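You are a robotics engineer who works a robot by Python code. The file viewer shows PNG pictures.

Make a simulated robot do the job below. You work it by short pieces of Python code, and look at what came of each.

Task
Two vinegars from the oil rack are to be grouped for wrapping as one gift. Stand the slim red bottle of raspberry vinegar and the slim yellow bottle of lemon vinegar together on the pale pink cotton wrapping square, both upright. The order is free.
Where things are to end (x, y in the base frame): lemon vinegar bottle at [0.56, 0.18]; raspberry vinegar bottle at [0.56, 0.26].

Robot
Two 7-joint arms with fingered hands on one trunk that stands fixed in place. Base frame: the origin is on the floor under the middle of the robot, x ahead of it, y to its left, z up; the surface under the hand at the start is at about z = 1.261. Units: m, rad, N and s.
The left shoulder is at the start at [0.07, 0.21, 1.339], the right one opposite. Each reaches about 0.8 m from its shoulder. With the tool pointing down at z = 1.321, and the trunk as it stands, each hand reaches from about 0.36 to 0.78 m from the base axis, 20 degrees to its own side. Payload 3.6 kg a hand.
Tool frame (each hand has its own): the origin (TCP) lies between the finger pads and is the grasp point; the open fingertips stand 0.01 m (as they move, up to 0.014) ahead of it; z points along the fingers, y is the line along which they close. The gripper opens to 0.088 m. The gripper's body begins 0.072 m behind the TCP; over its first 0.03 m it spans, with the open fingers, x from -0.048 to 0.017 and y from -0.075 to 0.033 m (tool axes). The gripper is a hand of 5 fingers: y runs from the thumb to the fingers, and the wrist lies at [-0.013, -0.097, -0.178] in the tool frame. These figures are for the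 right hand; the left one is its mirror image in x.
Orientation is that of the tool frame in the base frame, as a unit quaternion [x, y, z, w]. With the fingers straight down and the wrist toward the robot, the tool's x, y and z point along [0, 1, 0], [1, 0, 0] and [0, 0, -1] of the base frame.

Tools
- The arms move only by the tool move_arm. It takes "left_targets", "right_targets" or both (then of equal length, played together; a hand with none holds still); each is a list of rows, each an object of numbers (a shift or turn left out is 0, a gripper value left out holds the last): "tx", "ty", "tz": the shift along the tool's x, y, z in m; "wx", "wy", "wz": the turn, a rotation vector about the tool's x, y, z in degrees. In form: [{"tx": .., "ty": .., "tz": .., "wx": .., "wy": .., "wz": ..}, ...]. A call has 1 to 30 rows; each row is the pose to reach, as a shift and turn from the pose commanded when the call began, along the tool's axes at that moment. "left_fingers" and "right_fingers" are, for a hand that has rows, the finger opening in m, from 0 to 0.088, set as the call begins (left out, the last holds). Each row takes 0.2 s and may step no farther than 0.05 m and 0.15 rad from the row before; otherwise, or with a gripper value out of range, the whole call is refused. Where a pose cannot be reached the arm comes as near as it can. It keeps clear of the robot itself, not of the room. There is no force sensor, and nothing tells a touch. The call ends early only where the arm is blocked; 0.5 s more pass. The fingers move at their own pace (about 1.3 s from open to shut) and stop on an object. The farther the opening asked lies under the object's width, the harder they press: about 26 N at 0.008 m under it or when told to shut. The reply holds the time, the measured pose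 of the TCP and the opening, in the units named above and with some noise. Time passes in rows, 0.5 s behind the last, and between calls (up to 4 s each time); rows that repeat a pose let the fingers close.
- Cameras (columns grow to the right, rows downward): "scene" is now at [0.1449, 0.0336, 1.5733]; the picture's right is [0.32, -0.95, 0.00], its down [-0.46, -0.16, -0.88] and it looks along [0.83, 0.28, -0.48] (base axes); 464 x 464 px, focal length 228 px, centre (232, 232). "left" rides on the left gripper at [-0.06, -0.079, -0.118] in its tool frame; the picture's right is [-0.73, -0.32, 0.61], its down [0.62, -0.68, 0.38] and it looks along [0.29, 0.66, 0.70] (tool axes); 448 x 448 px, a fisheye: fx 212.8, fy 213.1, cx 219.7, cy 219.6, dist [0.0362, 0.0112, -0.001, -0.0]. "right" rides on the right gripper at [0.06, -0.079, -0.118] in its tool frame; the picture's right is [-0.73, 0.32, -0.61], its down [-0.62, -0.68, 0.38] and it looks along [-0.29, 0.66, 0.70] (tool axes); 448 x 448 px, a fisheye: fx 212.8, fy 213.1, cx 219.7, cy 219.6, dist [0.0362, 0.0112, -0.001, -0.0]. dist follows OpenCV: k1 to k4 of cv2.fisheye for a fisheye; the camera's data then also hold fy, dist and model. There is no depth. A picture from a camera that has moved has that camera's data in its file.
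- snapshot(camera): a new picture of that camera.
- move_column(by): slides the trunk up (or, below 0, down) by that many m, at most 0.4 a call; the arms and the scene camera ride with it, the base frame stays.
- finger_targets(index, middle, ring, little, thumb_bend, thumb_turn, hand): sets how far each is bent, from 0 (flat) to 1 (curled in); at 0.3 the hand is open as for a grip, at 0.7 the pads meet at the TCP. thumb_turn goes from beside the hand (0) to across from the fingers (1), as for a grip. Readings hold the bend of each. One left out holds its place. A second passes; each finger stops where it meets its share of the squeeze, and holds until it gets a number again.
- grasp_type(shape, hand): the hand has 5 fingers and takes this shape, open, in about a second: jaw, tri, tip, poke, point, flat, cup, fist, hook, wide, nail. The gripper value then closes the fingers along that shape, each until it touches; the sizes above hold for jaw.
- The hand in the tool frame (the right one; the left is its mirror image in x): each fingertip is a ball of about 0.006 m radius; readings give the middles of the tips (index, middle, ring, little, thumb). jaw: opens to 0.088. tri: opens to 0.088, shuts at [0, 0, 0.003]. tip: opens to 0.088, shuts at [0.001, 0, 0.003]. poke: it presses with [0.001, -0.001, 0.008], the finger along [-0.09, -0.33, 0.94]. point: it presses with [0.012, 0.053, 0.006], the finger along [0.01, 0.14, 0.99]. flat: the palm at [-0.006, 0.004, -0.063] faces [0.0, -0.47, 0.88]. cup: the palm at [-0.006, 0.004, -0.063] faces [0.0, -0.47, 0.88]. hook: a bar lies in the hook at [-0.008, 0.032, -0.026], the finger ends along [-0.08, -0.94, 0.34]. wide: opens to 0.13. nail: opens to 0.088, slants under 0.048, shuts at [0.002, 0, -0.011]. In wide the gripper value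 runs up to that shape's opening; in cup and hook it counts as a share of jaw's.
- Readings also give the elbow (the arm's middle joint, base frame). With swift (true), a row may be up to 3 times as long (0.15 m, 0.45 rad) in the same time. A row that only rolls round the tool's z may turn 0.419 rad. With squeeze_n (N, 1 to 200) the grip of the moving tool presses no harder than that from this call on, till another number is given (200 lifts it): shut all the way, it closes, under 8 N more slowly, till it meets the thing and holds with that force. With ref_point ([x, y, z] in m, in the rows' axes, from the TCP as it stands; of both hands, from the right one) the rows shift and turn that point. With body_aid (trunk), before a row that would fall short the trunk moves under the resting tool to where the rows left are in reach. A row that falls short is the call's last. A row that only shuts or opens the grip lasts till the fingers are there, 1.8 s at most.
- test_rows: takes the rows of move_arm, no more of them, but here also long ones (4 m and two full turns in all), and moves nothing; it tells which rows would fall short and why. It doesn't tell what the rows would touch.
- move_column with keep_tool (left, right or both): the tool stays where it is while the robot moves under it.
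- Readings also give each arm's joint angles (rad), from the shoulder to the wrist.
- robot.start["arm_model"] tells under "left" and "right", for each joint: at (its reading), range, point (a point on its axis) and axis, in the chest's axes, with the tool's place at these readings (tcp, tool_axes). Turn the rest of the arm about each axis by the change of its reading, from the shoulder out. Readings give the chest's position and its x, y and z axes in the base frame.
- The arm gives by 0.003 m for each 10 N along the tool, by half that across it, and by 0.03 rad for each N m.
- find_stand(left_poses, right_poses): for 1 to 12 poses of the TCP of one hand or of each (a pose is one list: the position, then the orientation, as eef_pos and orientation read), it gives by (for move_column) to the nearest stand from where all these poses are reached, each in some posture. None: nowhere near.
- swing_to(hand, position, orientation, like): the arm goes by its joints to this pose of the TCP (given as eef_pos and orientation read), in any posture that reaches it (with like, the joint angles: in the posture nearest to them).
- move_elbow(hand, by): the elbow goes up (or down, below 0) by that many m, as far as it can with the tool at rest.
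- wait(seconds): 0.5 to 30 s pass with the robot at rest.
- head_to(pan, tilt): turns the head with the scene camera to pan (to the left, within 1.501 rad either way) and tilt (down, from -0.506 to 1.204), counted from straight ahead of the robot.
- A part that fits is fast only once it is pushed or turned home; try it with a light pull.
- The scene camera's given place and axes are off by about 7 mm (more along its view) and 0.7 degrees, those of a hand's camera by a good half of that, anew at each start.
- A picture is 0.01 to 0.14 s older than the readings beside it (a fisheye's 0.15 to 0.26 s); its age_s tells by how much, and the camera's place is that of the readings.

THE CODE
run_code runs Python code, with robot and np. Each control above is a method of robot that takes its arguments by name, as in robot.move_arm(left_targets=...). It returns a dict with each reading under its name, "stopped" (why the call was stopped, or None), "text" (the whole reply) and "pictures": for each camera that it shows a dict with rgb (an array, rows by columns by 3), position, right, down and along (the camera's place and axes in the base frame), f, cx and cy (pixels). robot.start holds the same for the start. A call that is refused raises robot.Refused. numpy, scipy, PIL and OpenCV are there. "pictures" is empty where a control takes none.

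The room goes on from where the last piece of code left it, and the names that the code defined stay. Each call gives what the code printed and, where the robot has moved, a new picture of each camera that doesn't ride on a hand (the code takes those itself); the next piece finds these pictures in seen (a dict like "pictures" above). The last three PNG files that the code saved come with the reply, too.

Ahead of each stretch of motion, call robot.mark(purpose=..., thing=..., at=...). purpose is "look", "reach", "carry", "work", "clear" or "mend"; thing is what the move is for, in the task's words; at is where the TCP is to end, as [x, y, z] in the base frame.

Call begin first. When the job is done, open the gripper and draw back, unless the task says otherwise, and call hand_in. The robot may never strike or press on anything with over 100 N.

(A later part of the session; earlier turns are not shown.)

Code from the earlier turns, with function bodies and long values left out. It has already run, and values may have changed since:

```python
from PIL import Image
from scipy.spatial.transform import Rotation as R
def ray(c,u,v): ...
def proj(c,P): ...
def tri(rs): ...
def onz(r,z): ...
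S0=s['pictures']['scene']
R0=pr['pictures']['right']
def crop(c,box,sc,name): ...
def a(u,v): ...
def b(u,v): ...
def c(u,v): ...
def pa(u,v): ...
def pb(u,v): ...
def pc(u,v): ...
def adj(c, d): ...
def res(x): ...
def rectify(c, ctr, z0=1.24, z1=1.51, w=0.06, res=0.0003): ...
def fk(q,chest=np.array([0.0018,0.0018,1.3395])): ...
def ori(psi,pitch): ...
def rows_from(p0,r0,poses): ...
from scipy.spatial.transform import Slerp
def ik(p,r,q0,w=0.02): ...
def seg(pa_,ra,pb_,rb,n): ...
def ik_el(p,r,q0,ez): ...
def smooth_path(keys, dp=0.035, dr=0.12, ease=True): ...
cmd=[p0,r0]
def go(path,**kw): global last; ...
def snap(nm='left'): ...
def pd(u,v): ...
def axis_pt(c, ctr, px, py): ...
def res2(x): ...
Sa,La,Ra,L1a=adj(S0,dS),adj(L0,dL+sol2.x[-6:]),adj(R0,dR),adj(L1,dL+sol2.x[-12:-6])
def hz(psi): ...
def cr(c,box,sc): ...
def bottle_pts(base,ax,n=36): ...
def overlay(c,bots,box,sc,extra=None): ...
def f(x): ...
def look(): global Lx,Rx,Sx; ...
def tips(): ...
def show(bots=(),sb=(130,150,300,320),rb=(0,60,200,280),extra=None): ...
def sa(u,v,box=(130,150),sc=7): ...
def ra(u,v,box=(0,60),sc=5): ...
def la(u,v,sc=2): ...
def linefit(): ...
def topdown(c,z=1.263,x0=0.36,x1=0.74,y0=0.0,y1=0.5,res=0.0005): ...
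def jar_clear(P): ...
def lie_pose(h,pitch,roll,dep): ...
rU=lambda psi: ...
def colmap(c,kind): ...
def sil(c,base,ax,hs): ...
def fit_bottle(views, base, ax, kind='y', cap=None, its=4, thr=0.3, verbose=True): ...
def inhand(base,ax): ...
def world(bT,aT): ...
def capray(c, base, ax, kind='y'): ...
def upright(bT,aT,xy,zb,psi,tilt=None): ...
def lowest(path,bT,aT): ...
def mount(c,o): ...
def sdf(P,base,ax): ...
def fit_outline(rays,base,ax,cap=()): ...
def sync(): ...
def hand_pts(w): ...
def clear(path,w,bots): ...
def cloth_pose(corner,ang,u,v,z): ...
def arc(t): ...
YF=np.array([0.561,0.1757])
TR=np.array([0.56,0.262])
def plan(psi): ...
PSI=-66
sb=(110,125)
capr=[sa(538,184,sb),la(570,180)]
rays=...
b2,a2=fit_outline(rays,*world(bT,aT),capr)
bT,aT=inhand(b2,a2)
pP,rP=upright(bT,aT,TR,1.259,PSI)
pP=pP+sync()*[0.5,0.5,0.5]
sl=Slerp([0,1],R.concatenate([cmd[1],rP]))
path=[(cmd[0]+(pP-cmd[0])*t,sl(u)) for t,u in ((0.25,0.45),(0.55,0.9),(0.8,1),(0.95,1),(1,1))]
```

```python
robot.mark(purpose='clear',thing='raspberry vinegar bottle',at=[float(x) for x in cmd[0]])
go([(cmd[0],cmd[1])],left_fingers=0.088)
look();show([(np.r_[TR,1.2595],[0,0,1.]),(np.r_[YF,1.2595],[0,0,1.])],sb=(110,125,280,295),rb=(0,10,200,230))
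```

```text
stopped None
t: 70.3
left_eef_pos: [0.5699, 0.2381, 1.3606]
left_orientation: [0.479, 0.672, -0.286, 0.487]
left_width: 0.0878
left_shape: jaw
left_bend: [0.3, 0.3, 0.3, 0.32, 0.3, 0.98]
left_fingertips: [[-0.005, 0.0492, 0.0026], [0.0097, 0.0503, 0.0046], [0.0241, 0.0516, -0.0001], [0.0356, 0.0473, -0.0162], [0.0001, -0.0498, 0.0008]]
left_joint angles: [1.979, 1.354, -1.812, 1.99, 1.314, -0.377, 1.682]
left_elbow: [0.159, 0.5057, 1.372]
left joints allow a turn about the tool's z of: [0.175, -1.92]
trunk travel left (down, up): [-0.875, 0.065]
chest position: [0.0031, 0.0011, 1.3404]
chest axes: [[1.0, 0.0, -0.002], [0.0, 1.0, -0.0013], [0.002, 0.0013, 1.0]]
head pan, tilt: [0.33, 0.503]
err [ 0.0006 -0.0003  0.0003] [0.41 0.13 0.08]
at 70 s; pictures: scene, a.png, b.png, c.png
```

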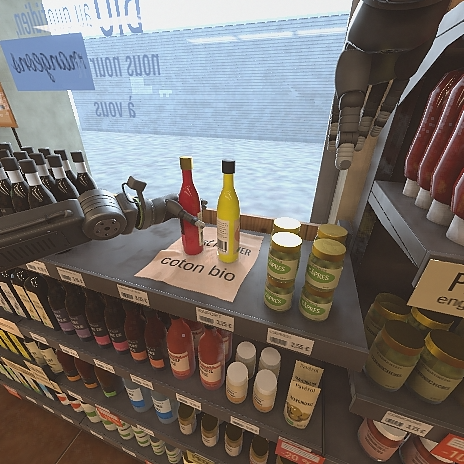

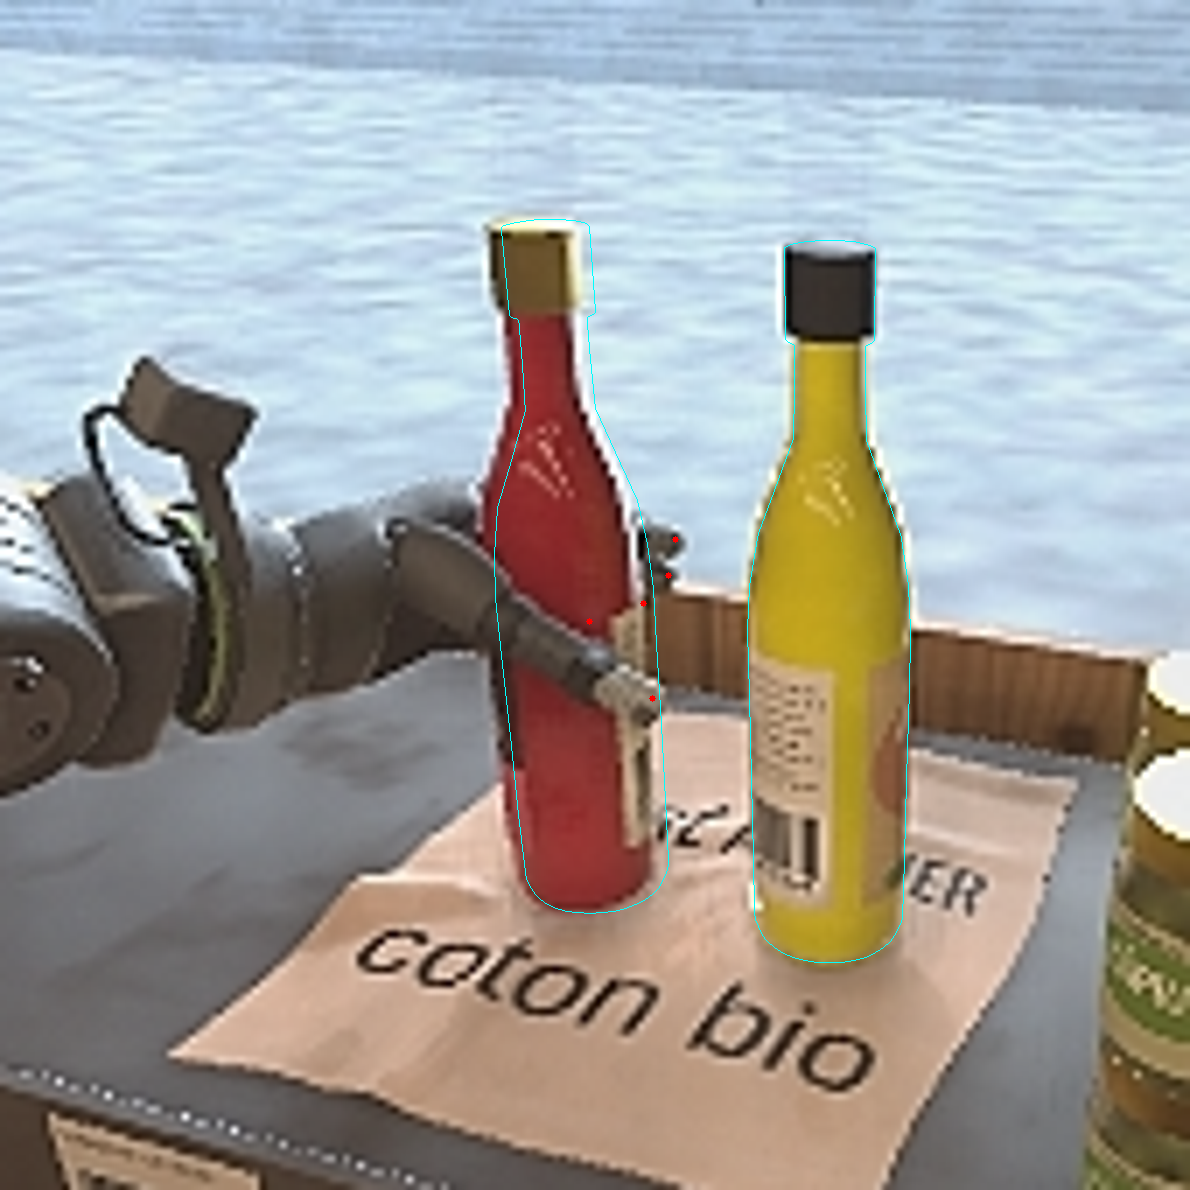

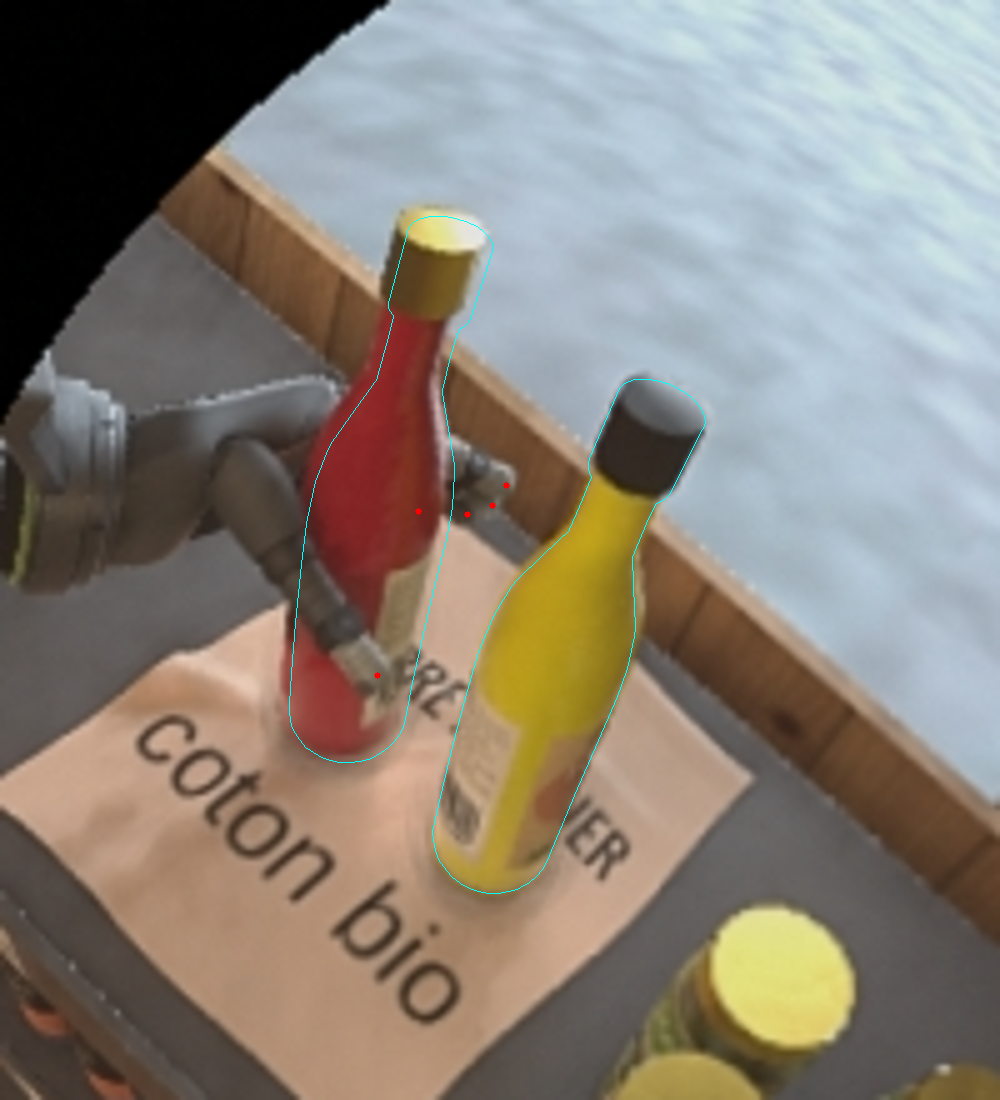

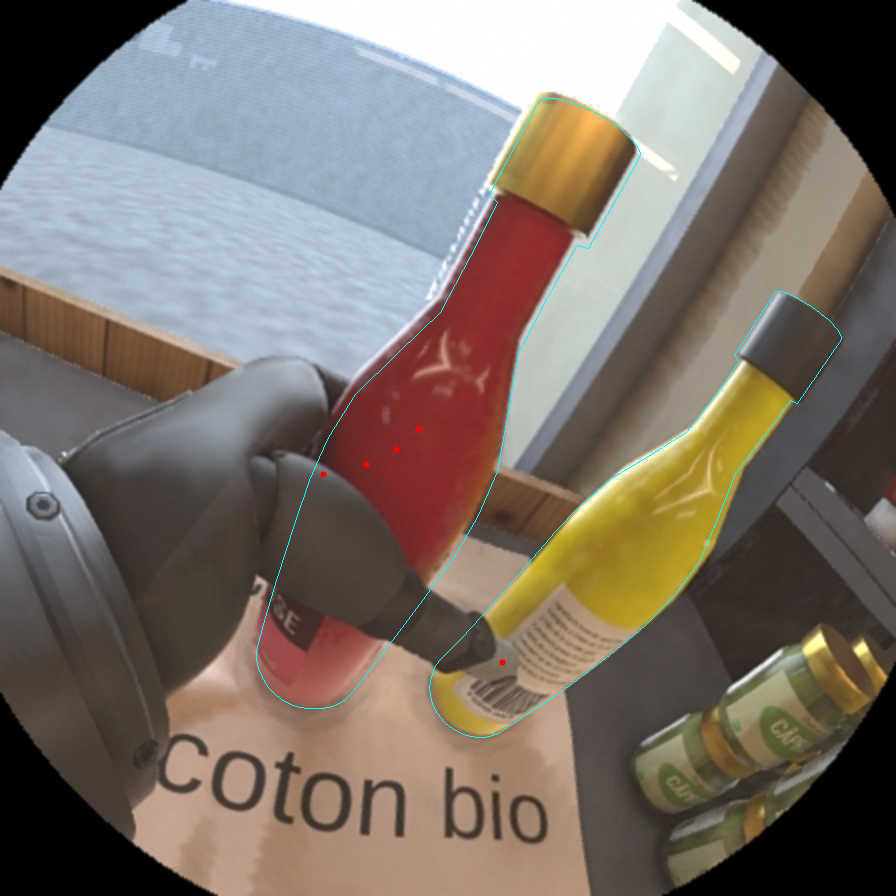

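```python
RF=np.array([0.560,0.2655]);c0=cmd[0].copy()
end=np.array([0.485,0.36,1.42])
path=smooth_path([(c0,cmd[1]),(c0-0.035*hz(PSI)+[0,0,0.006],cmd[1]),(c0-0.075*hz(PSI)+[-0.003,0,0.018],cmd[1]),(end,R.from_euler('z',10,degrees=True)*cmd[1])],dp=0.026)
print(len(path),clear(path,0.088,{'Y':YF,'R':RF}),[clear([p_],0.088,{'R':RF})['R'][0] for p_ in [(c0,cmd[1])]+path])
t=robot.test_rows(left_targets=rows_from(cmd[0],cmd[1],path))['text'].split('\n')[0];print(t)
if 'every' in t:
    robot.mark(purpose='clear',thing='raspberry vinegar bottle',at=[float(x) for x in end])
    go(path);look()
    show([(np.r_[RF,1.2595],[0,0,1.]),(np.r_[YF,1.2595],[0,0,1.])],sb=(110,135,290,315),rb=(0,10,200,270))
```

```text
8 {'Y': (0.035, 0), 'R': (0.011, 0), 'dark': (0.096, 3), 'jars': (0.143, 0), 'shelf': (0.07, 0), 'rail': (0.114, 0)} [0.005, 0.011, 0.016, 0.022, 0.035, 0.052, 0.072, 0.089, 0.096]
every row is in reach
stopped None
t: 72.8
left_eef_pos: [0.4838, 0.3628, 1.4202]
left_orientation: [0.419, 0.709, -0.246, 0.51]
left_width: 0.0878
left_shape: jaw
left_bend: [0.3, 0.3, 0.3, 0.32, 0.3, 0.98]
left_fingertips: [[-0.005, 0.0492, 0.0026], [0.0097, 0.0503, 0.0046], [0.0241, 0.0516, -0.0001], [0.0359, 0.047, -0.0154], [0.0001, -0.0498, 0.0008]]
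left_joint angles: [2.105, 1.717, -1.6, 2.047, 1.66, -0.717, 1.356]
left_elbow: [0.0576, 0.5162, 1.3268]
left joints allow a turn about the tool's z of: [0.349, -1.047]
trunk travel left (down, up): [-0.875, 0.065]
chest position: [0.0019, 0.0028, 1.3342]
chest axes: [[1.0, 0.0, -0.0015], [0.0, 1.0, -0.0016], [0.0015, 0.0016, 1.0]]
head pan, tilt: [0.33, 0.503]
err [-0.0012  0.0028  0.0002] [ 0.05  0.23 -0.27]
at 73 s; pictures: scene, a.png, b.png, c.png
```

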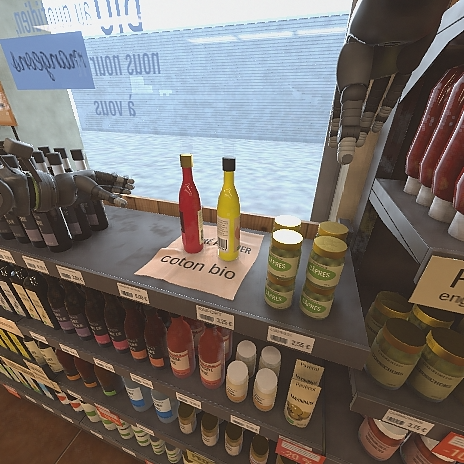

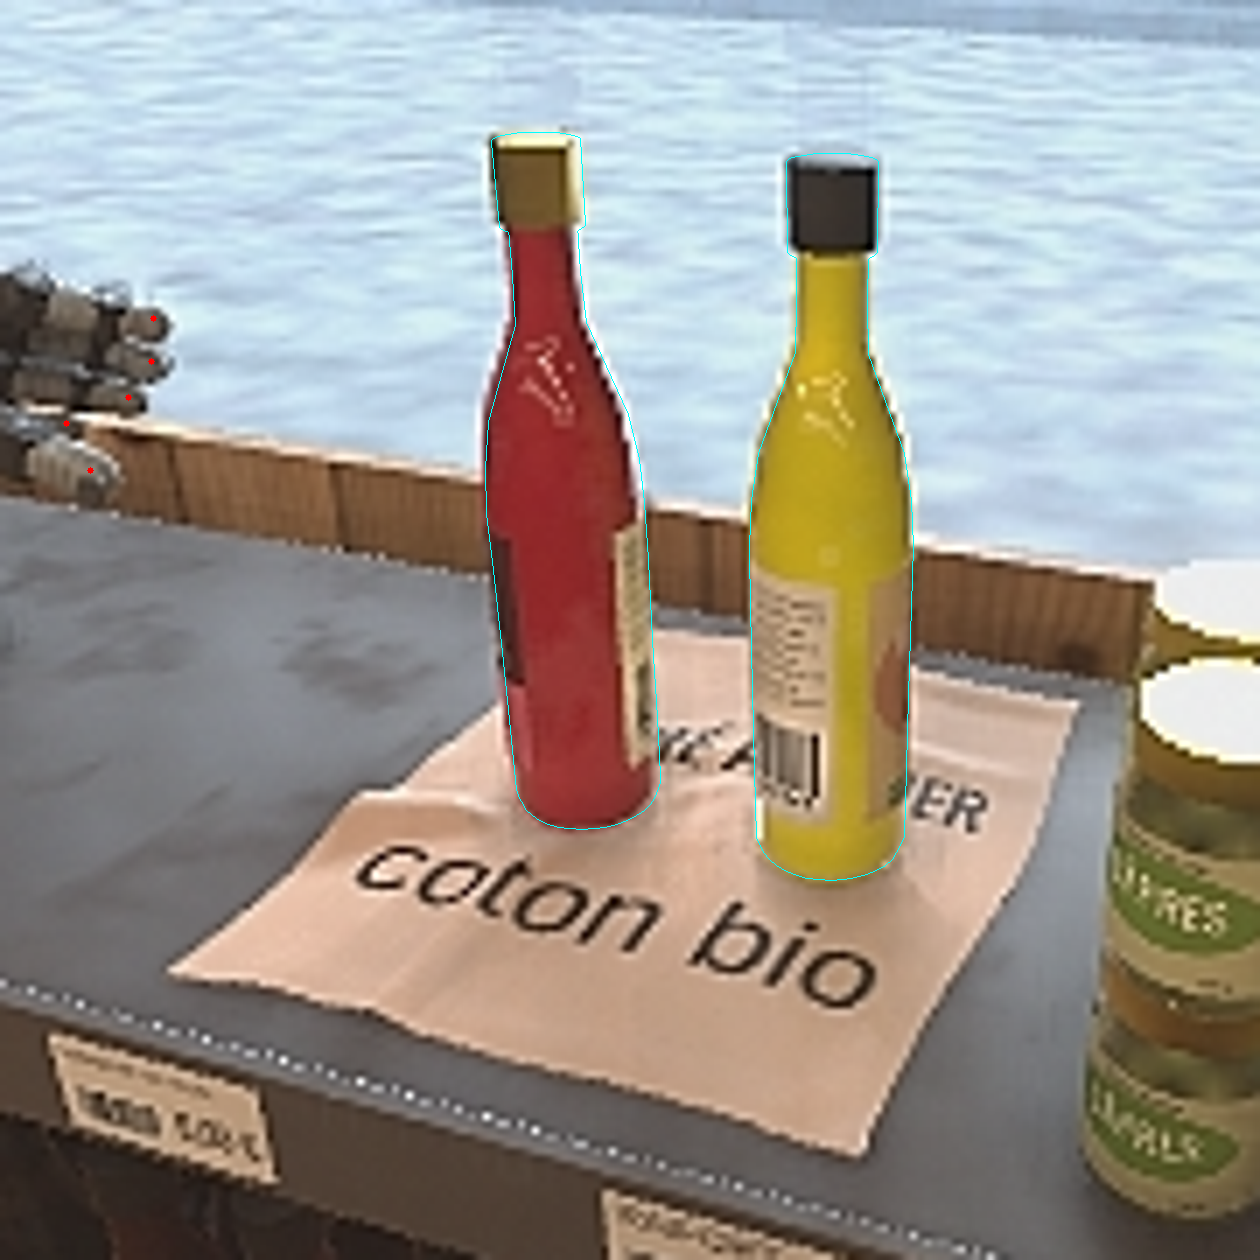

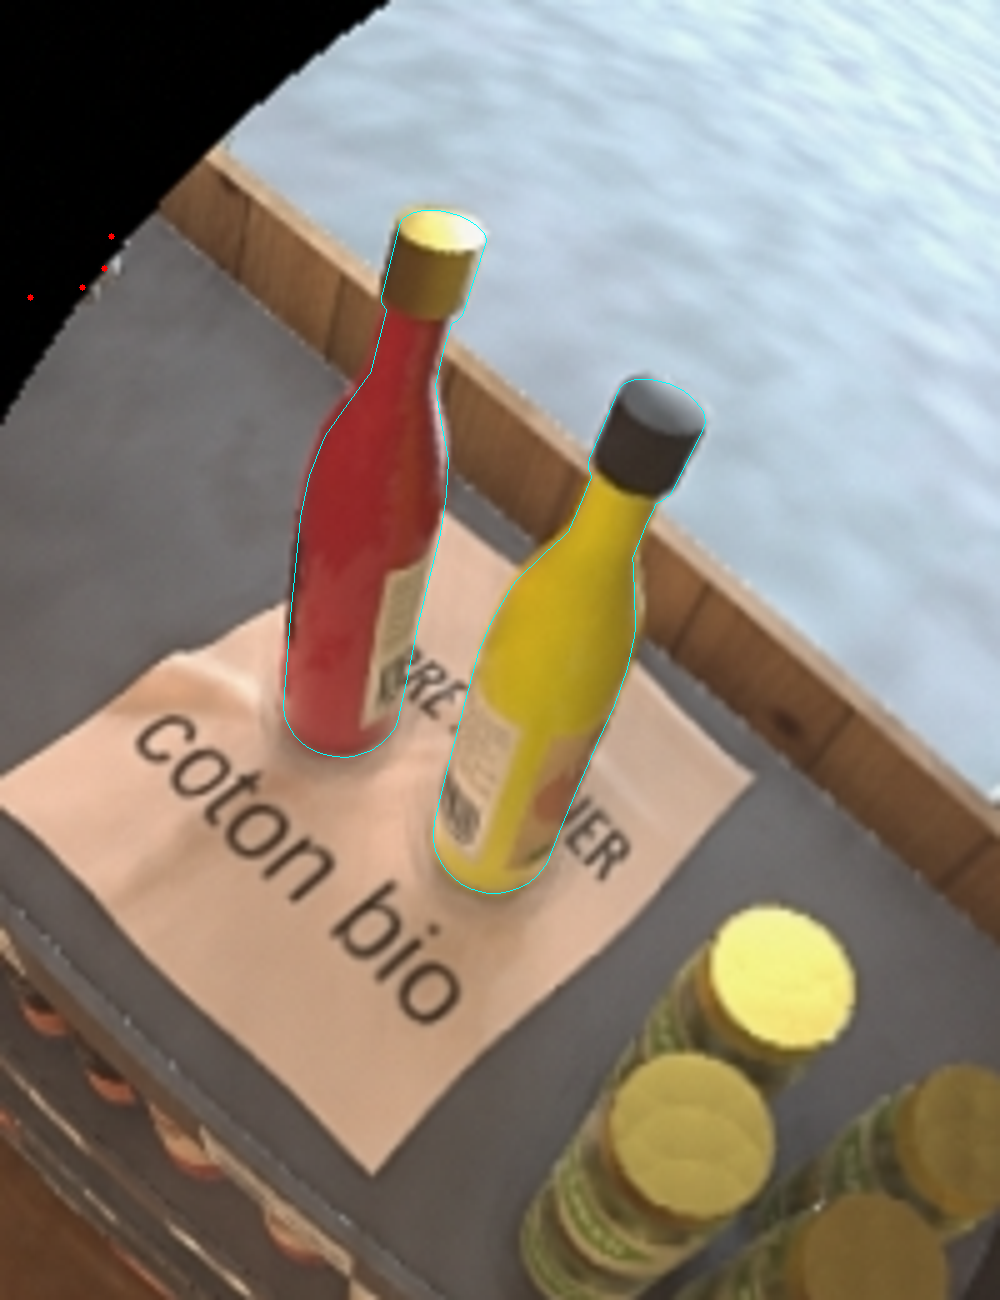

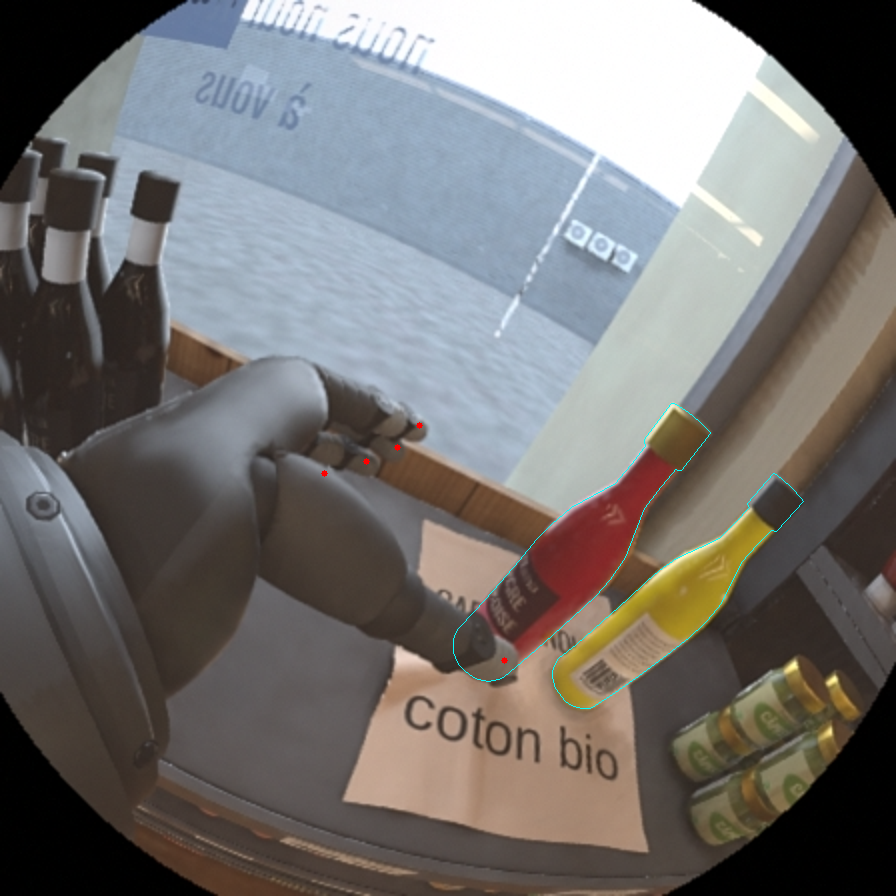

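```python
Image.fromarray(np.hstack([cr(S0,(0,130,380,400),2),cr(Sx,(0,130,380,400),2)])).save('a.png')
Image.fromarray(np.hstack([topdown(Sa,x0=0.36,y0=-0.08,y1=0.42,res=0.0006),topdown(Sx,x0=0.36,y0=-0.08,y1=0.42,res=0.0006)])).save('b.png')
d=np.abs(R0['rgb'].astype(int)-Rx['rgb']).max(2).clip(0,80)*3
Image.fromarray(d.astype(np.uint8)).resize((896,896)).save('c.png')
```

```text
at 73 s; pictures: a.png, b.png, c.png
```

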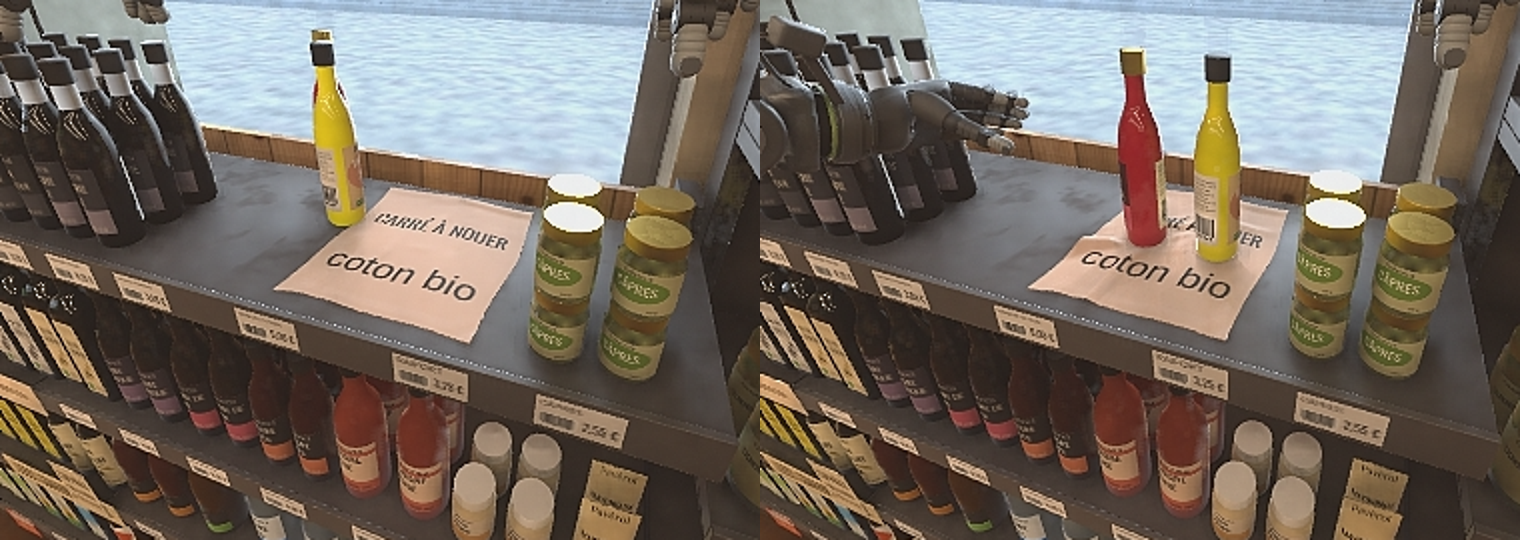

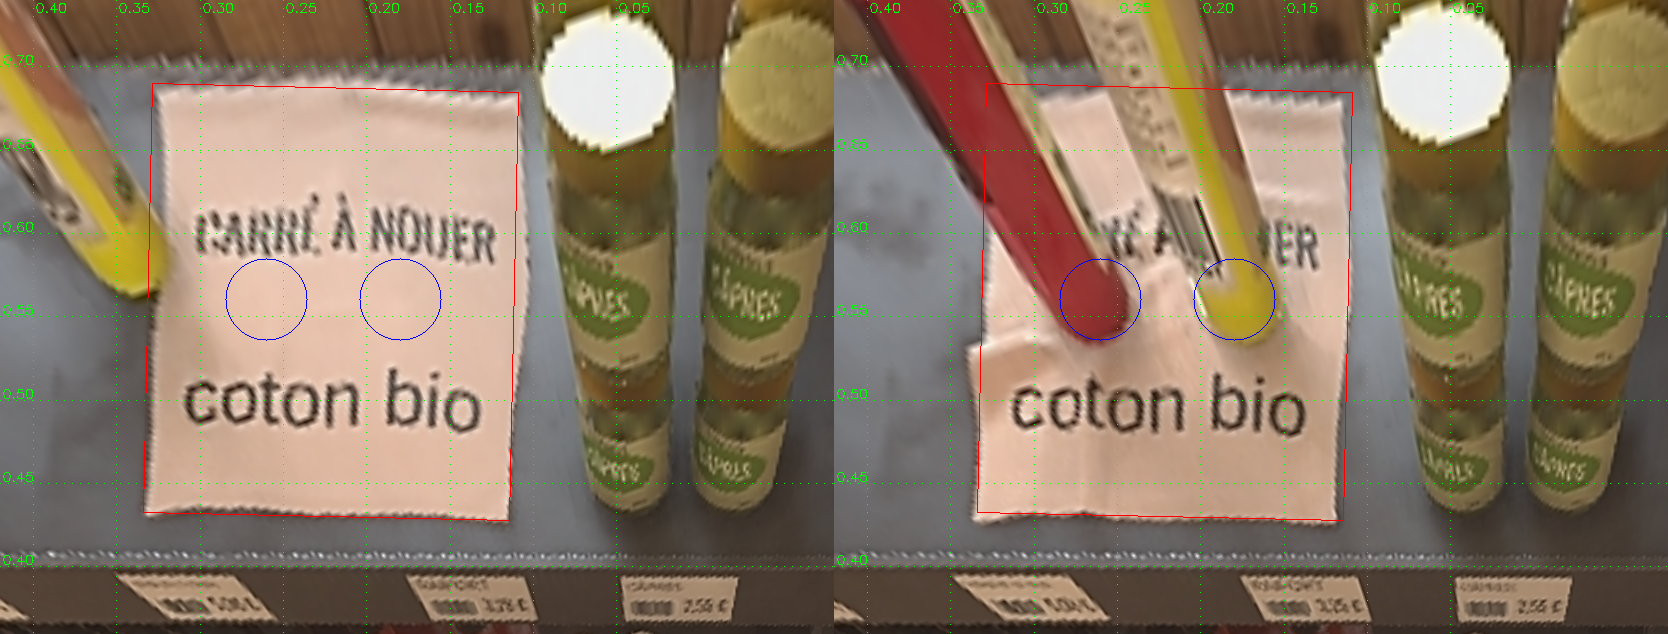

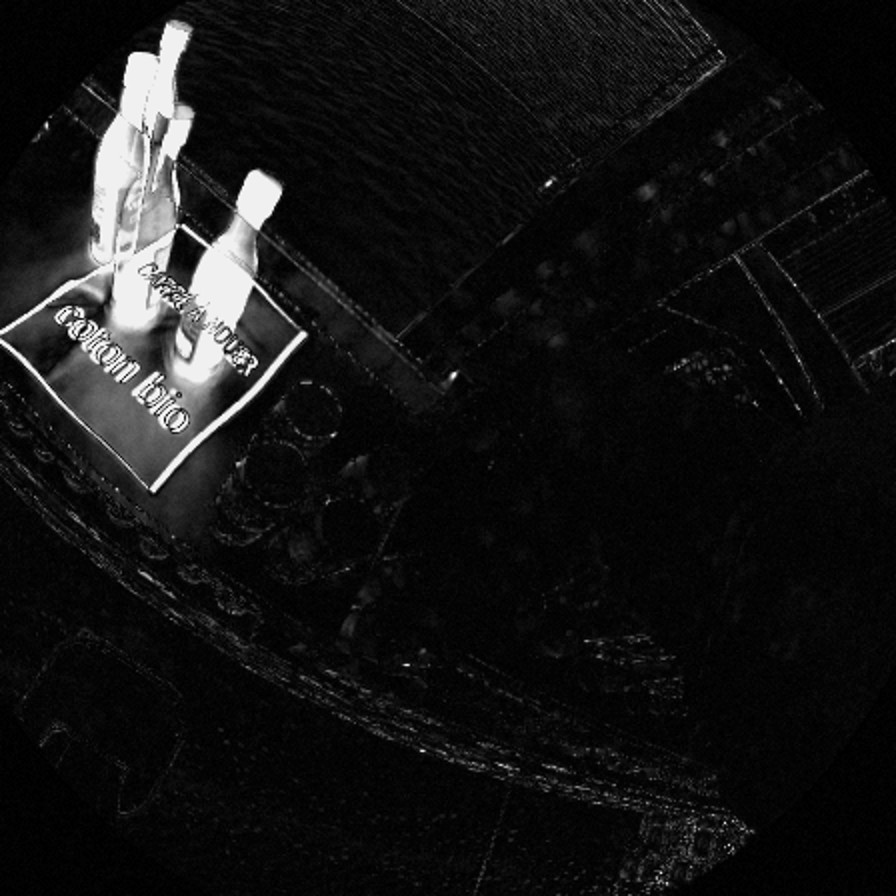

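Request:
hand_in()

```text
Handed in.
```

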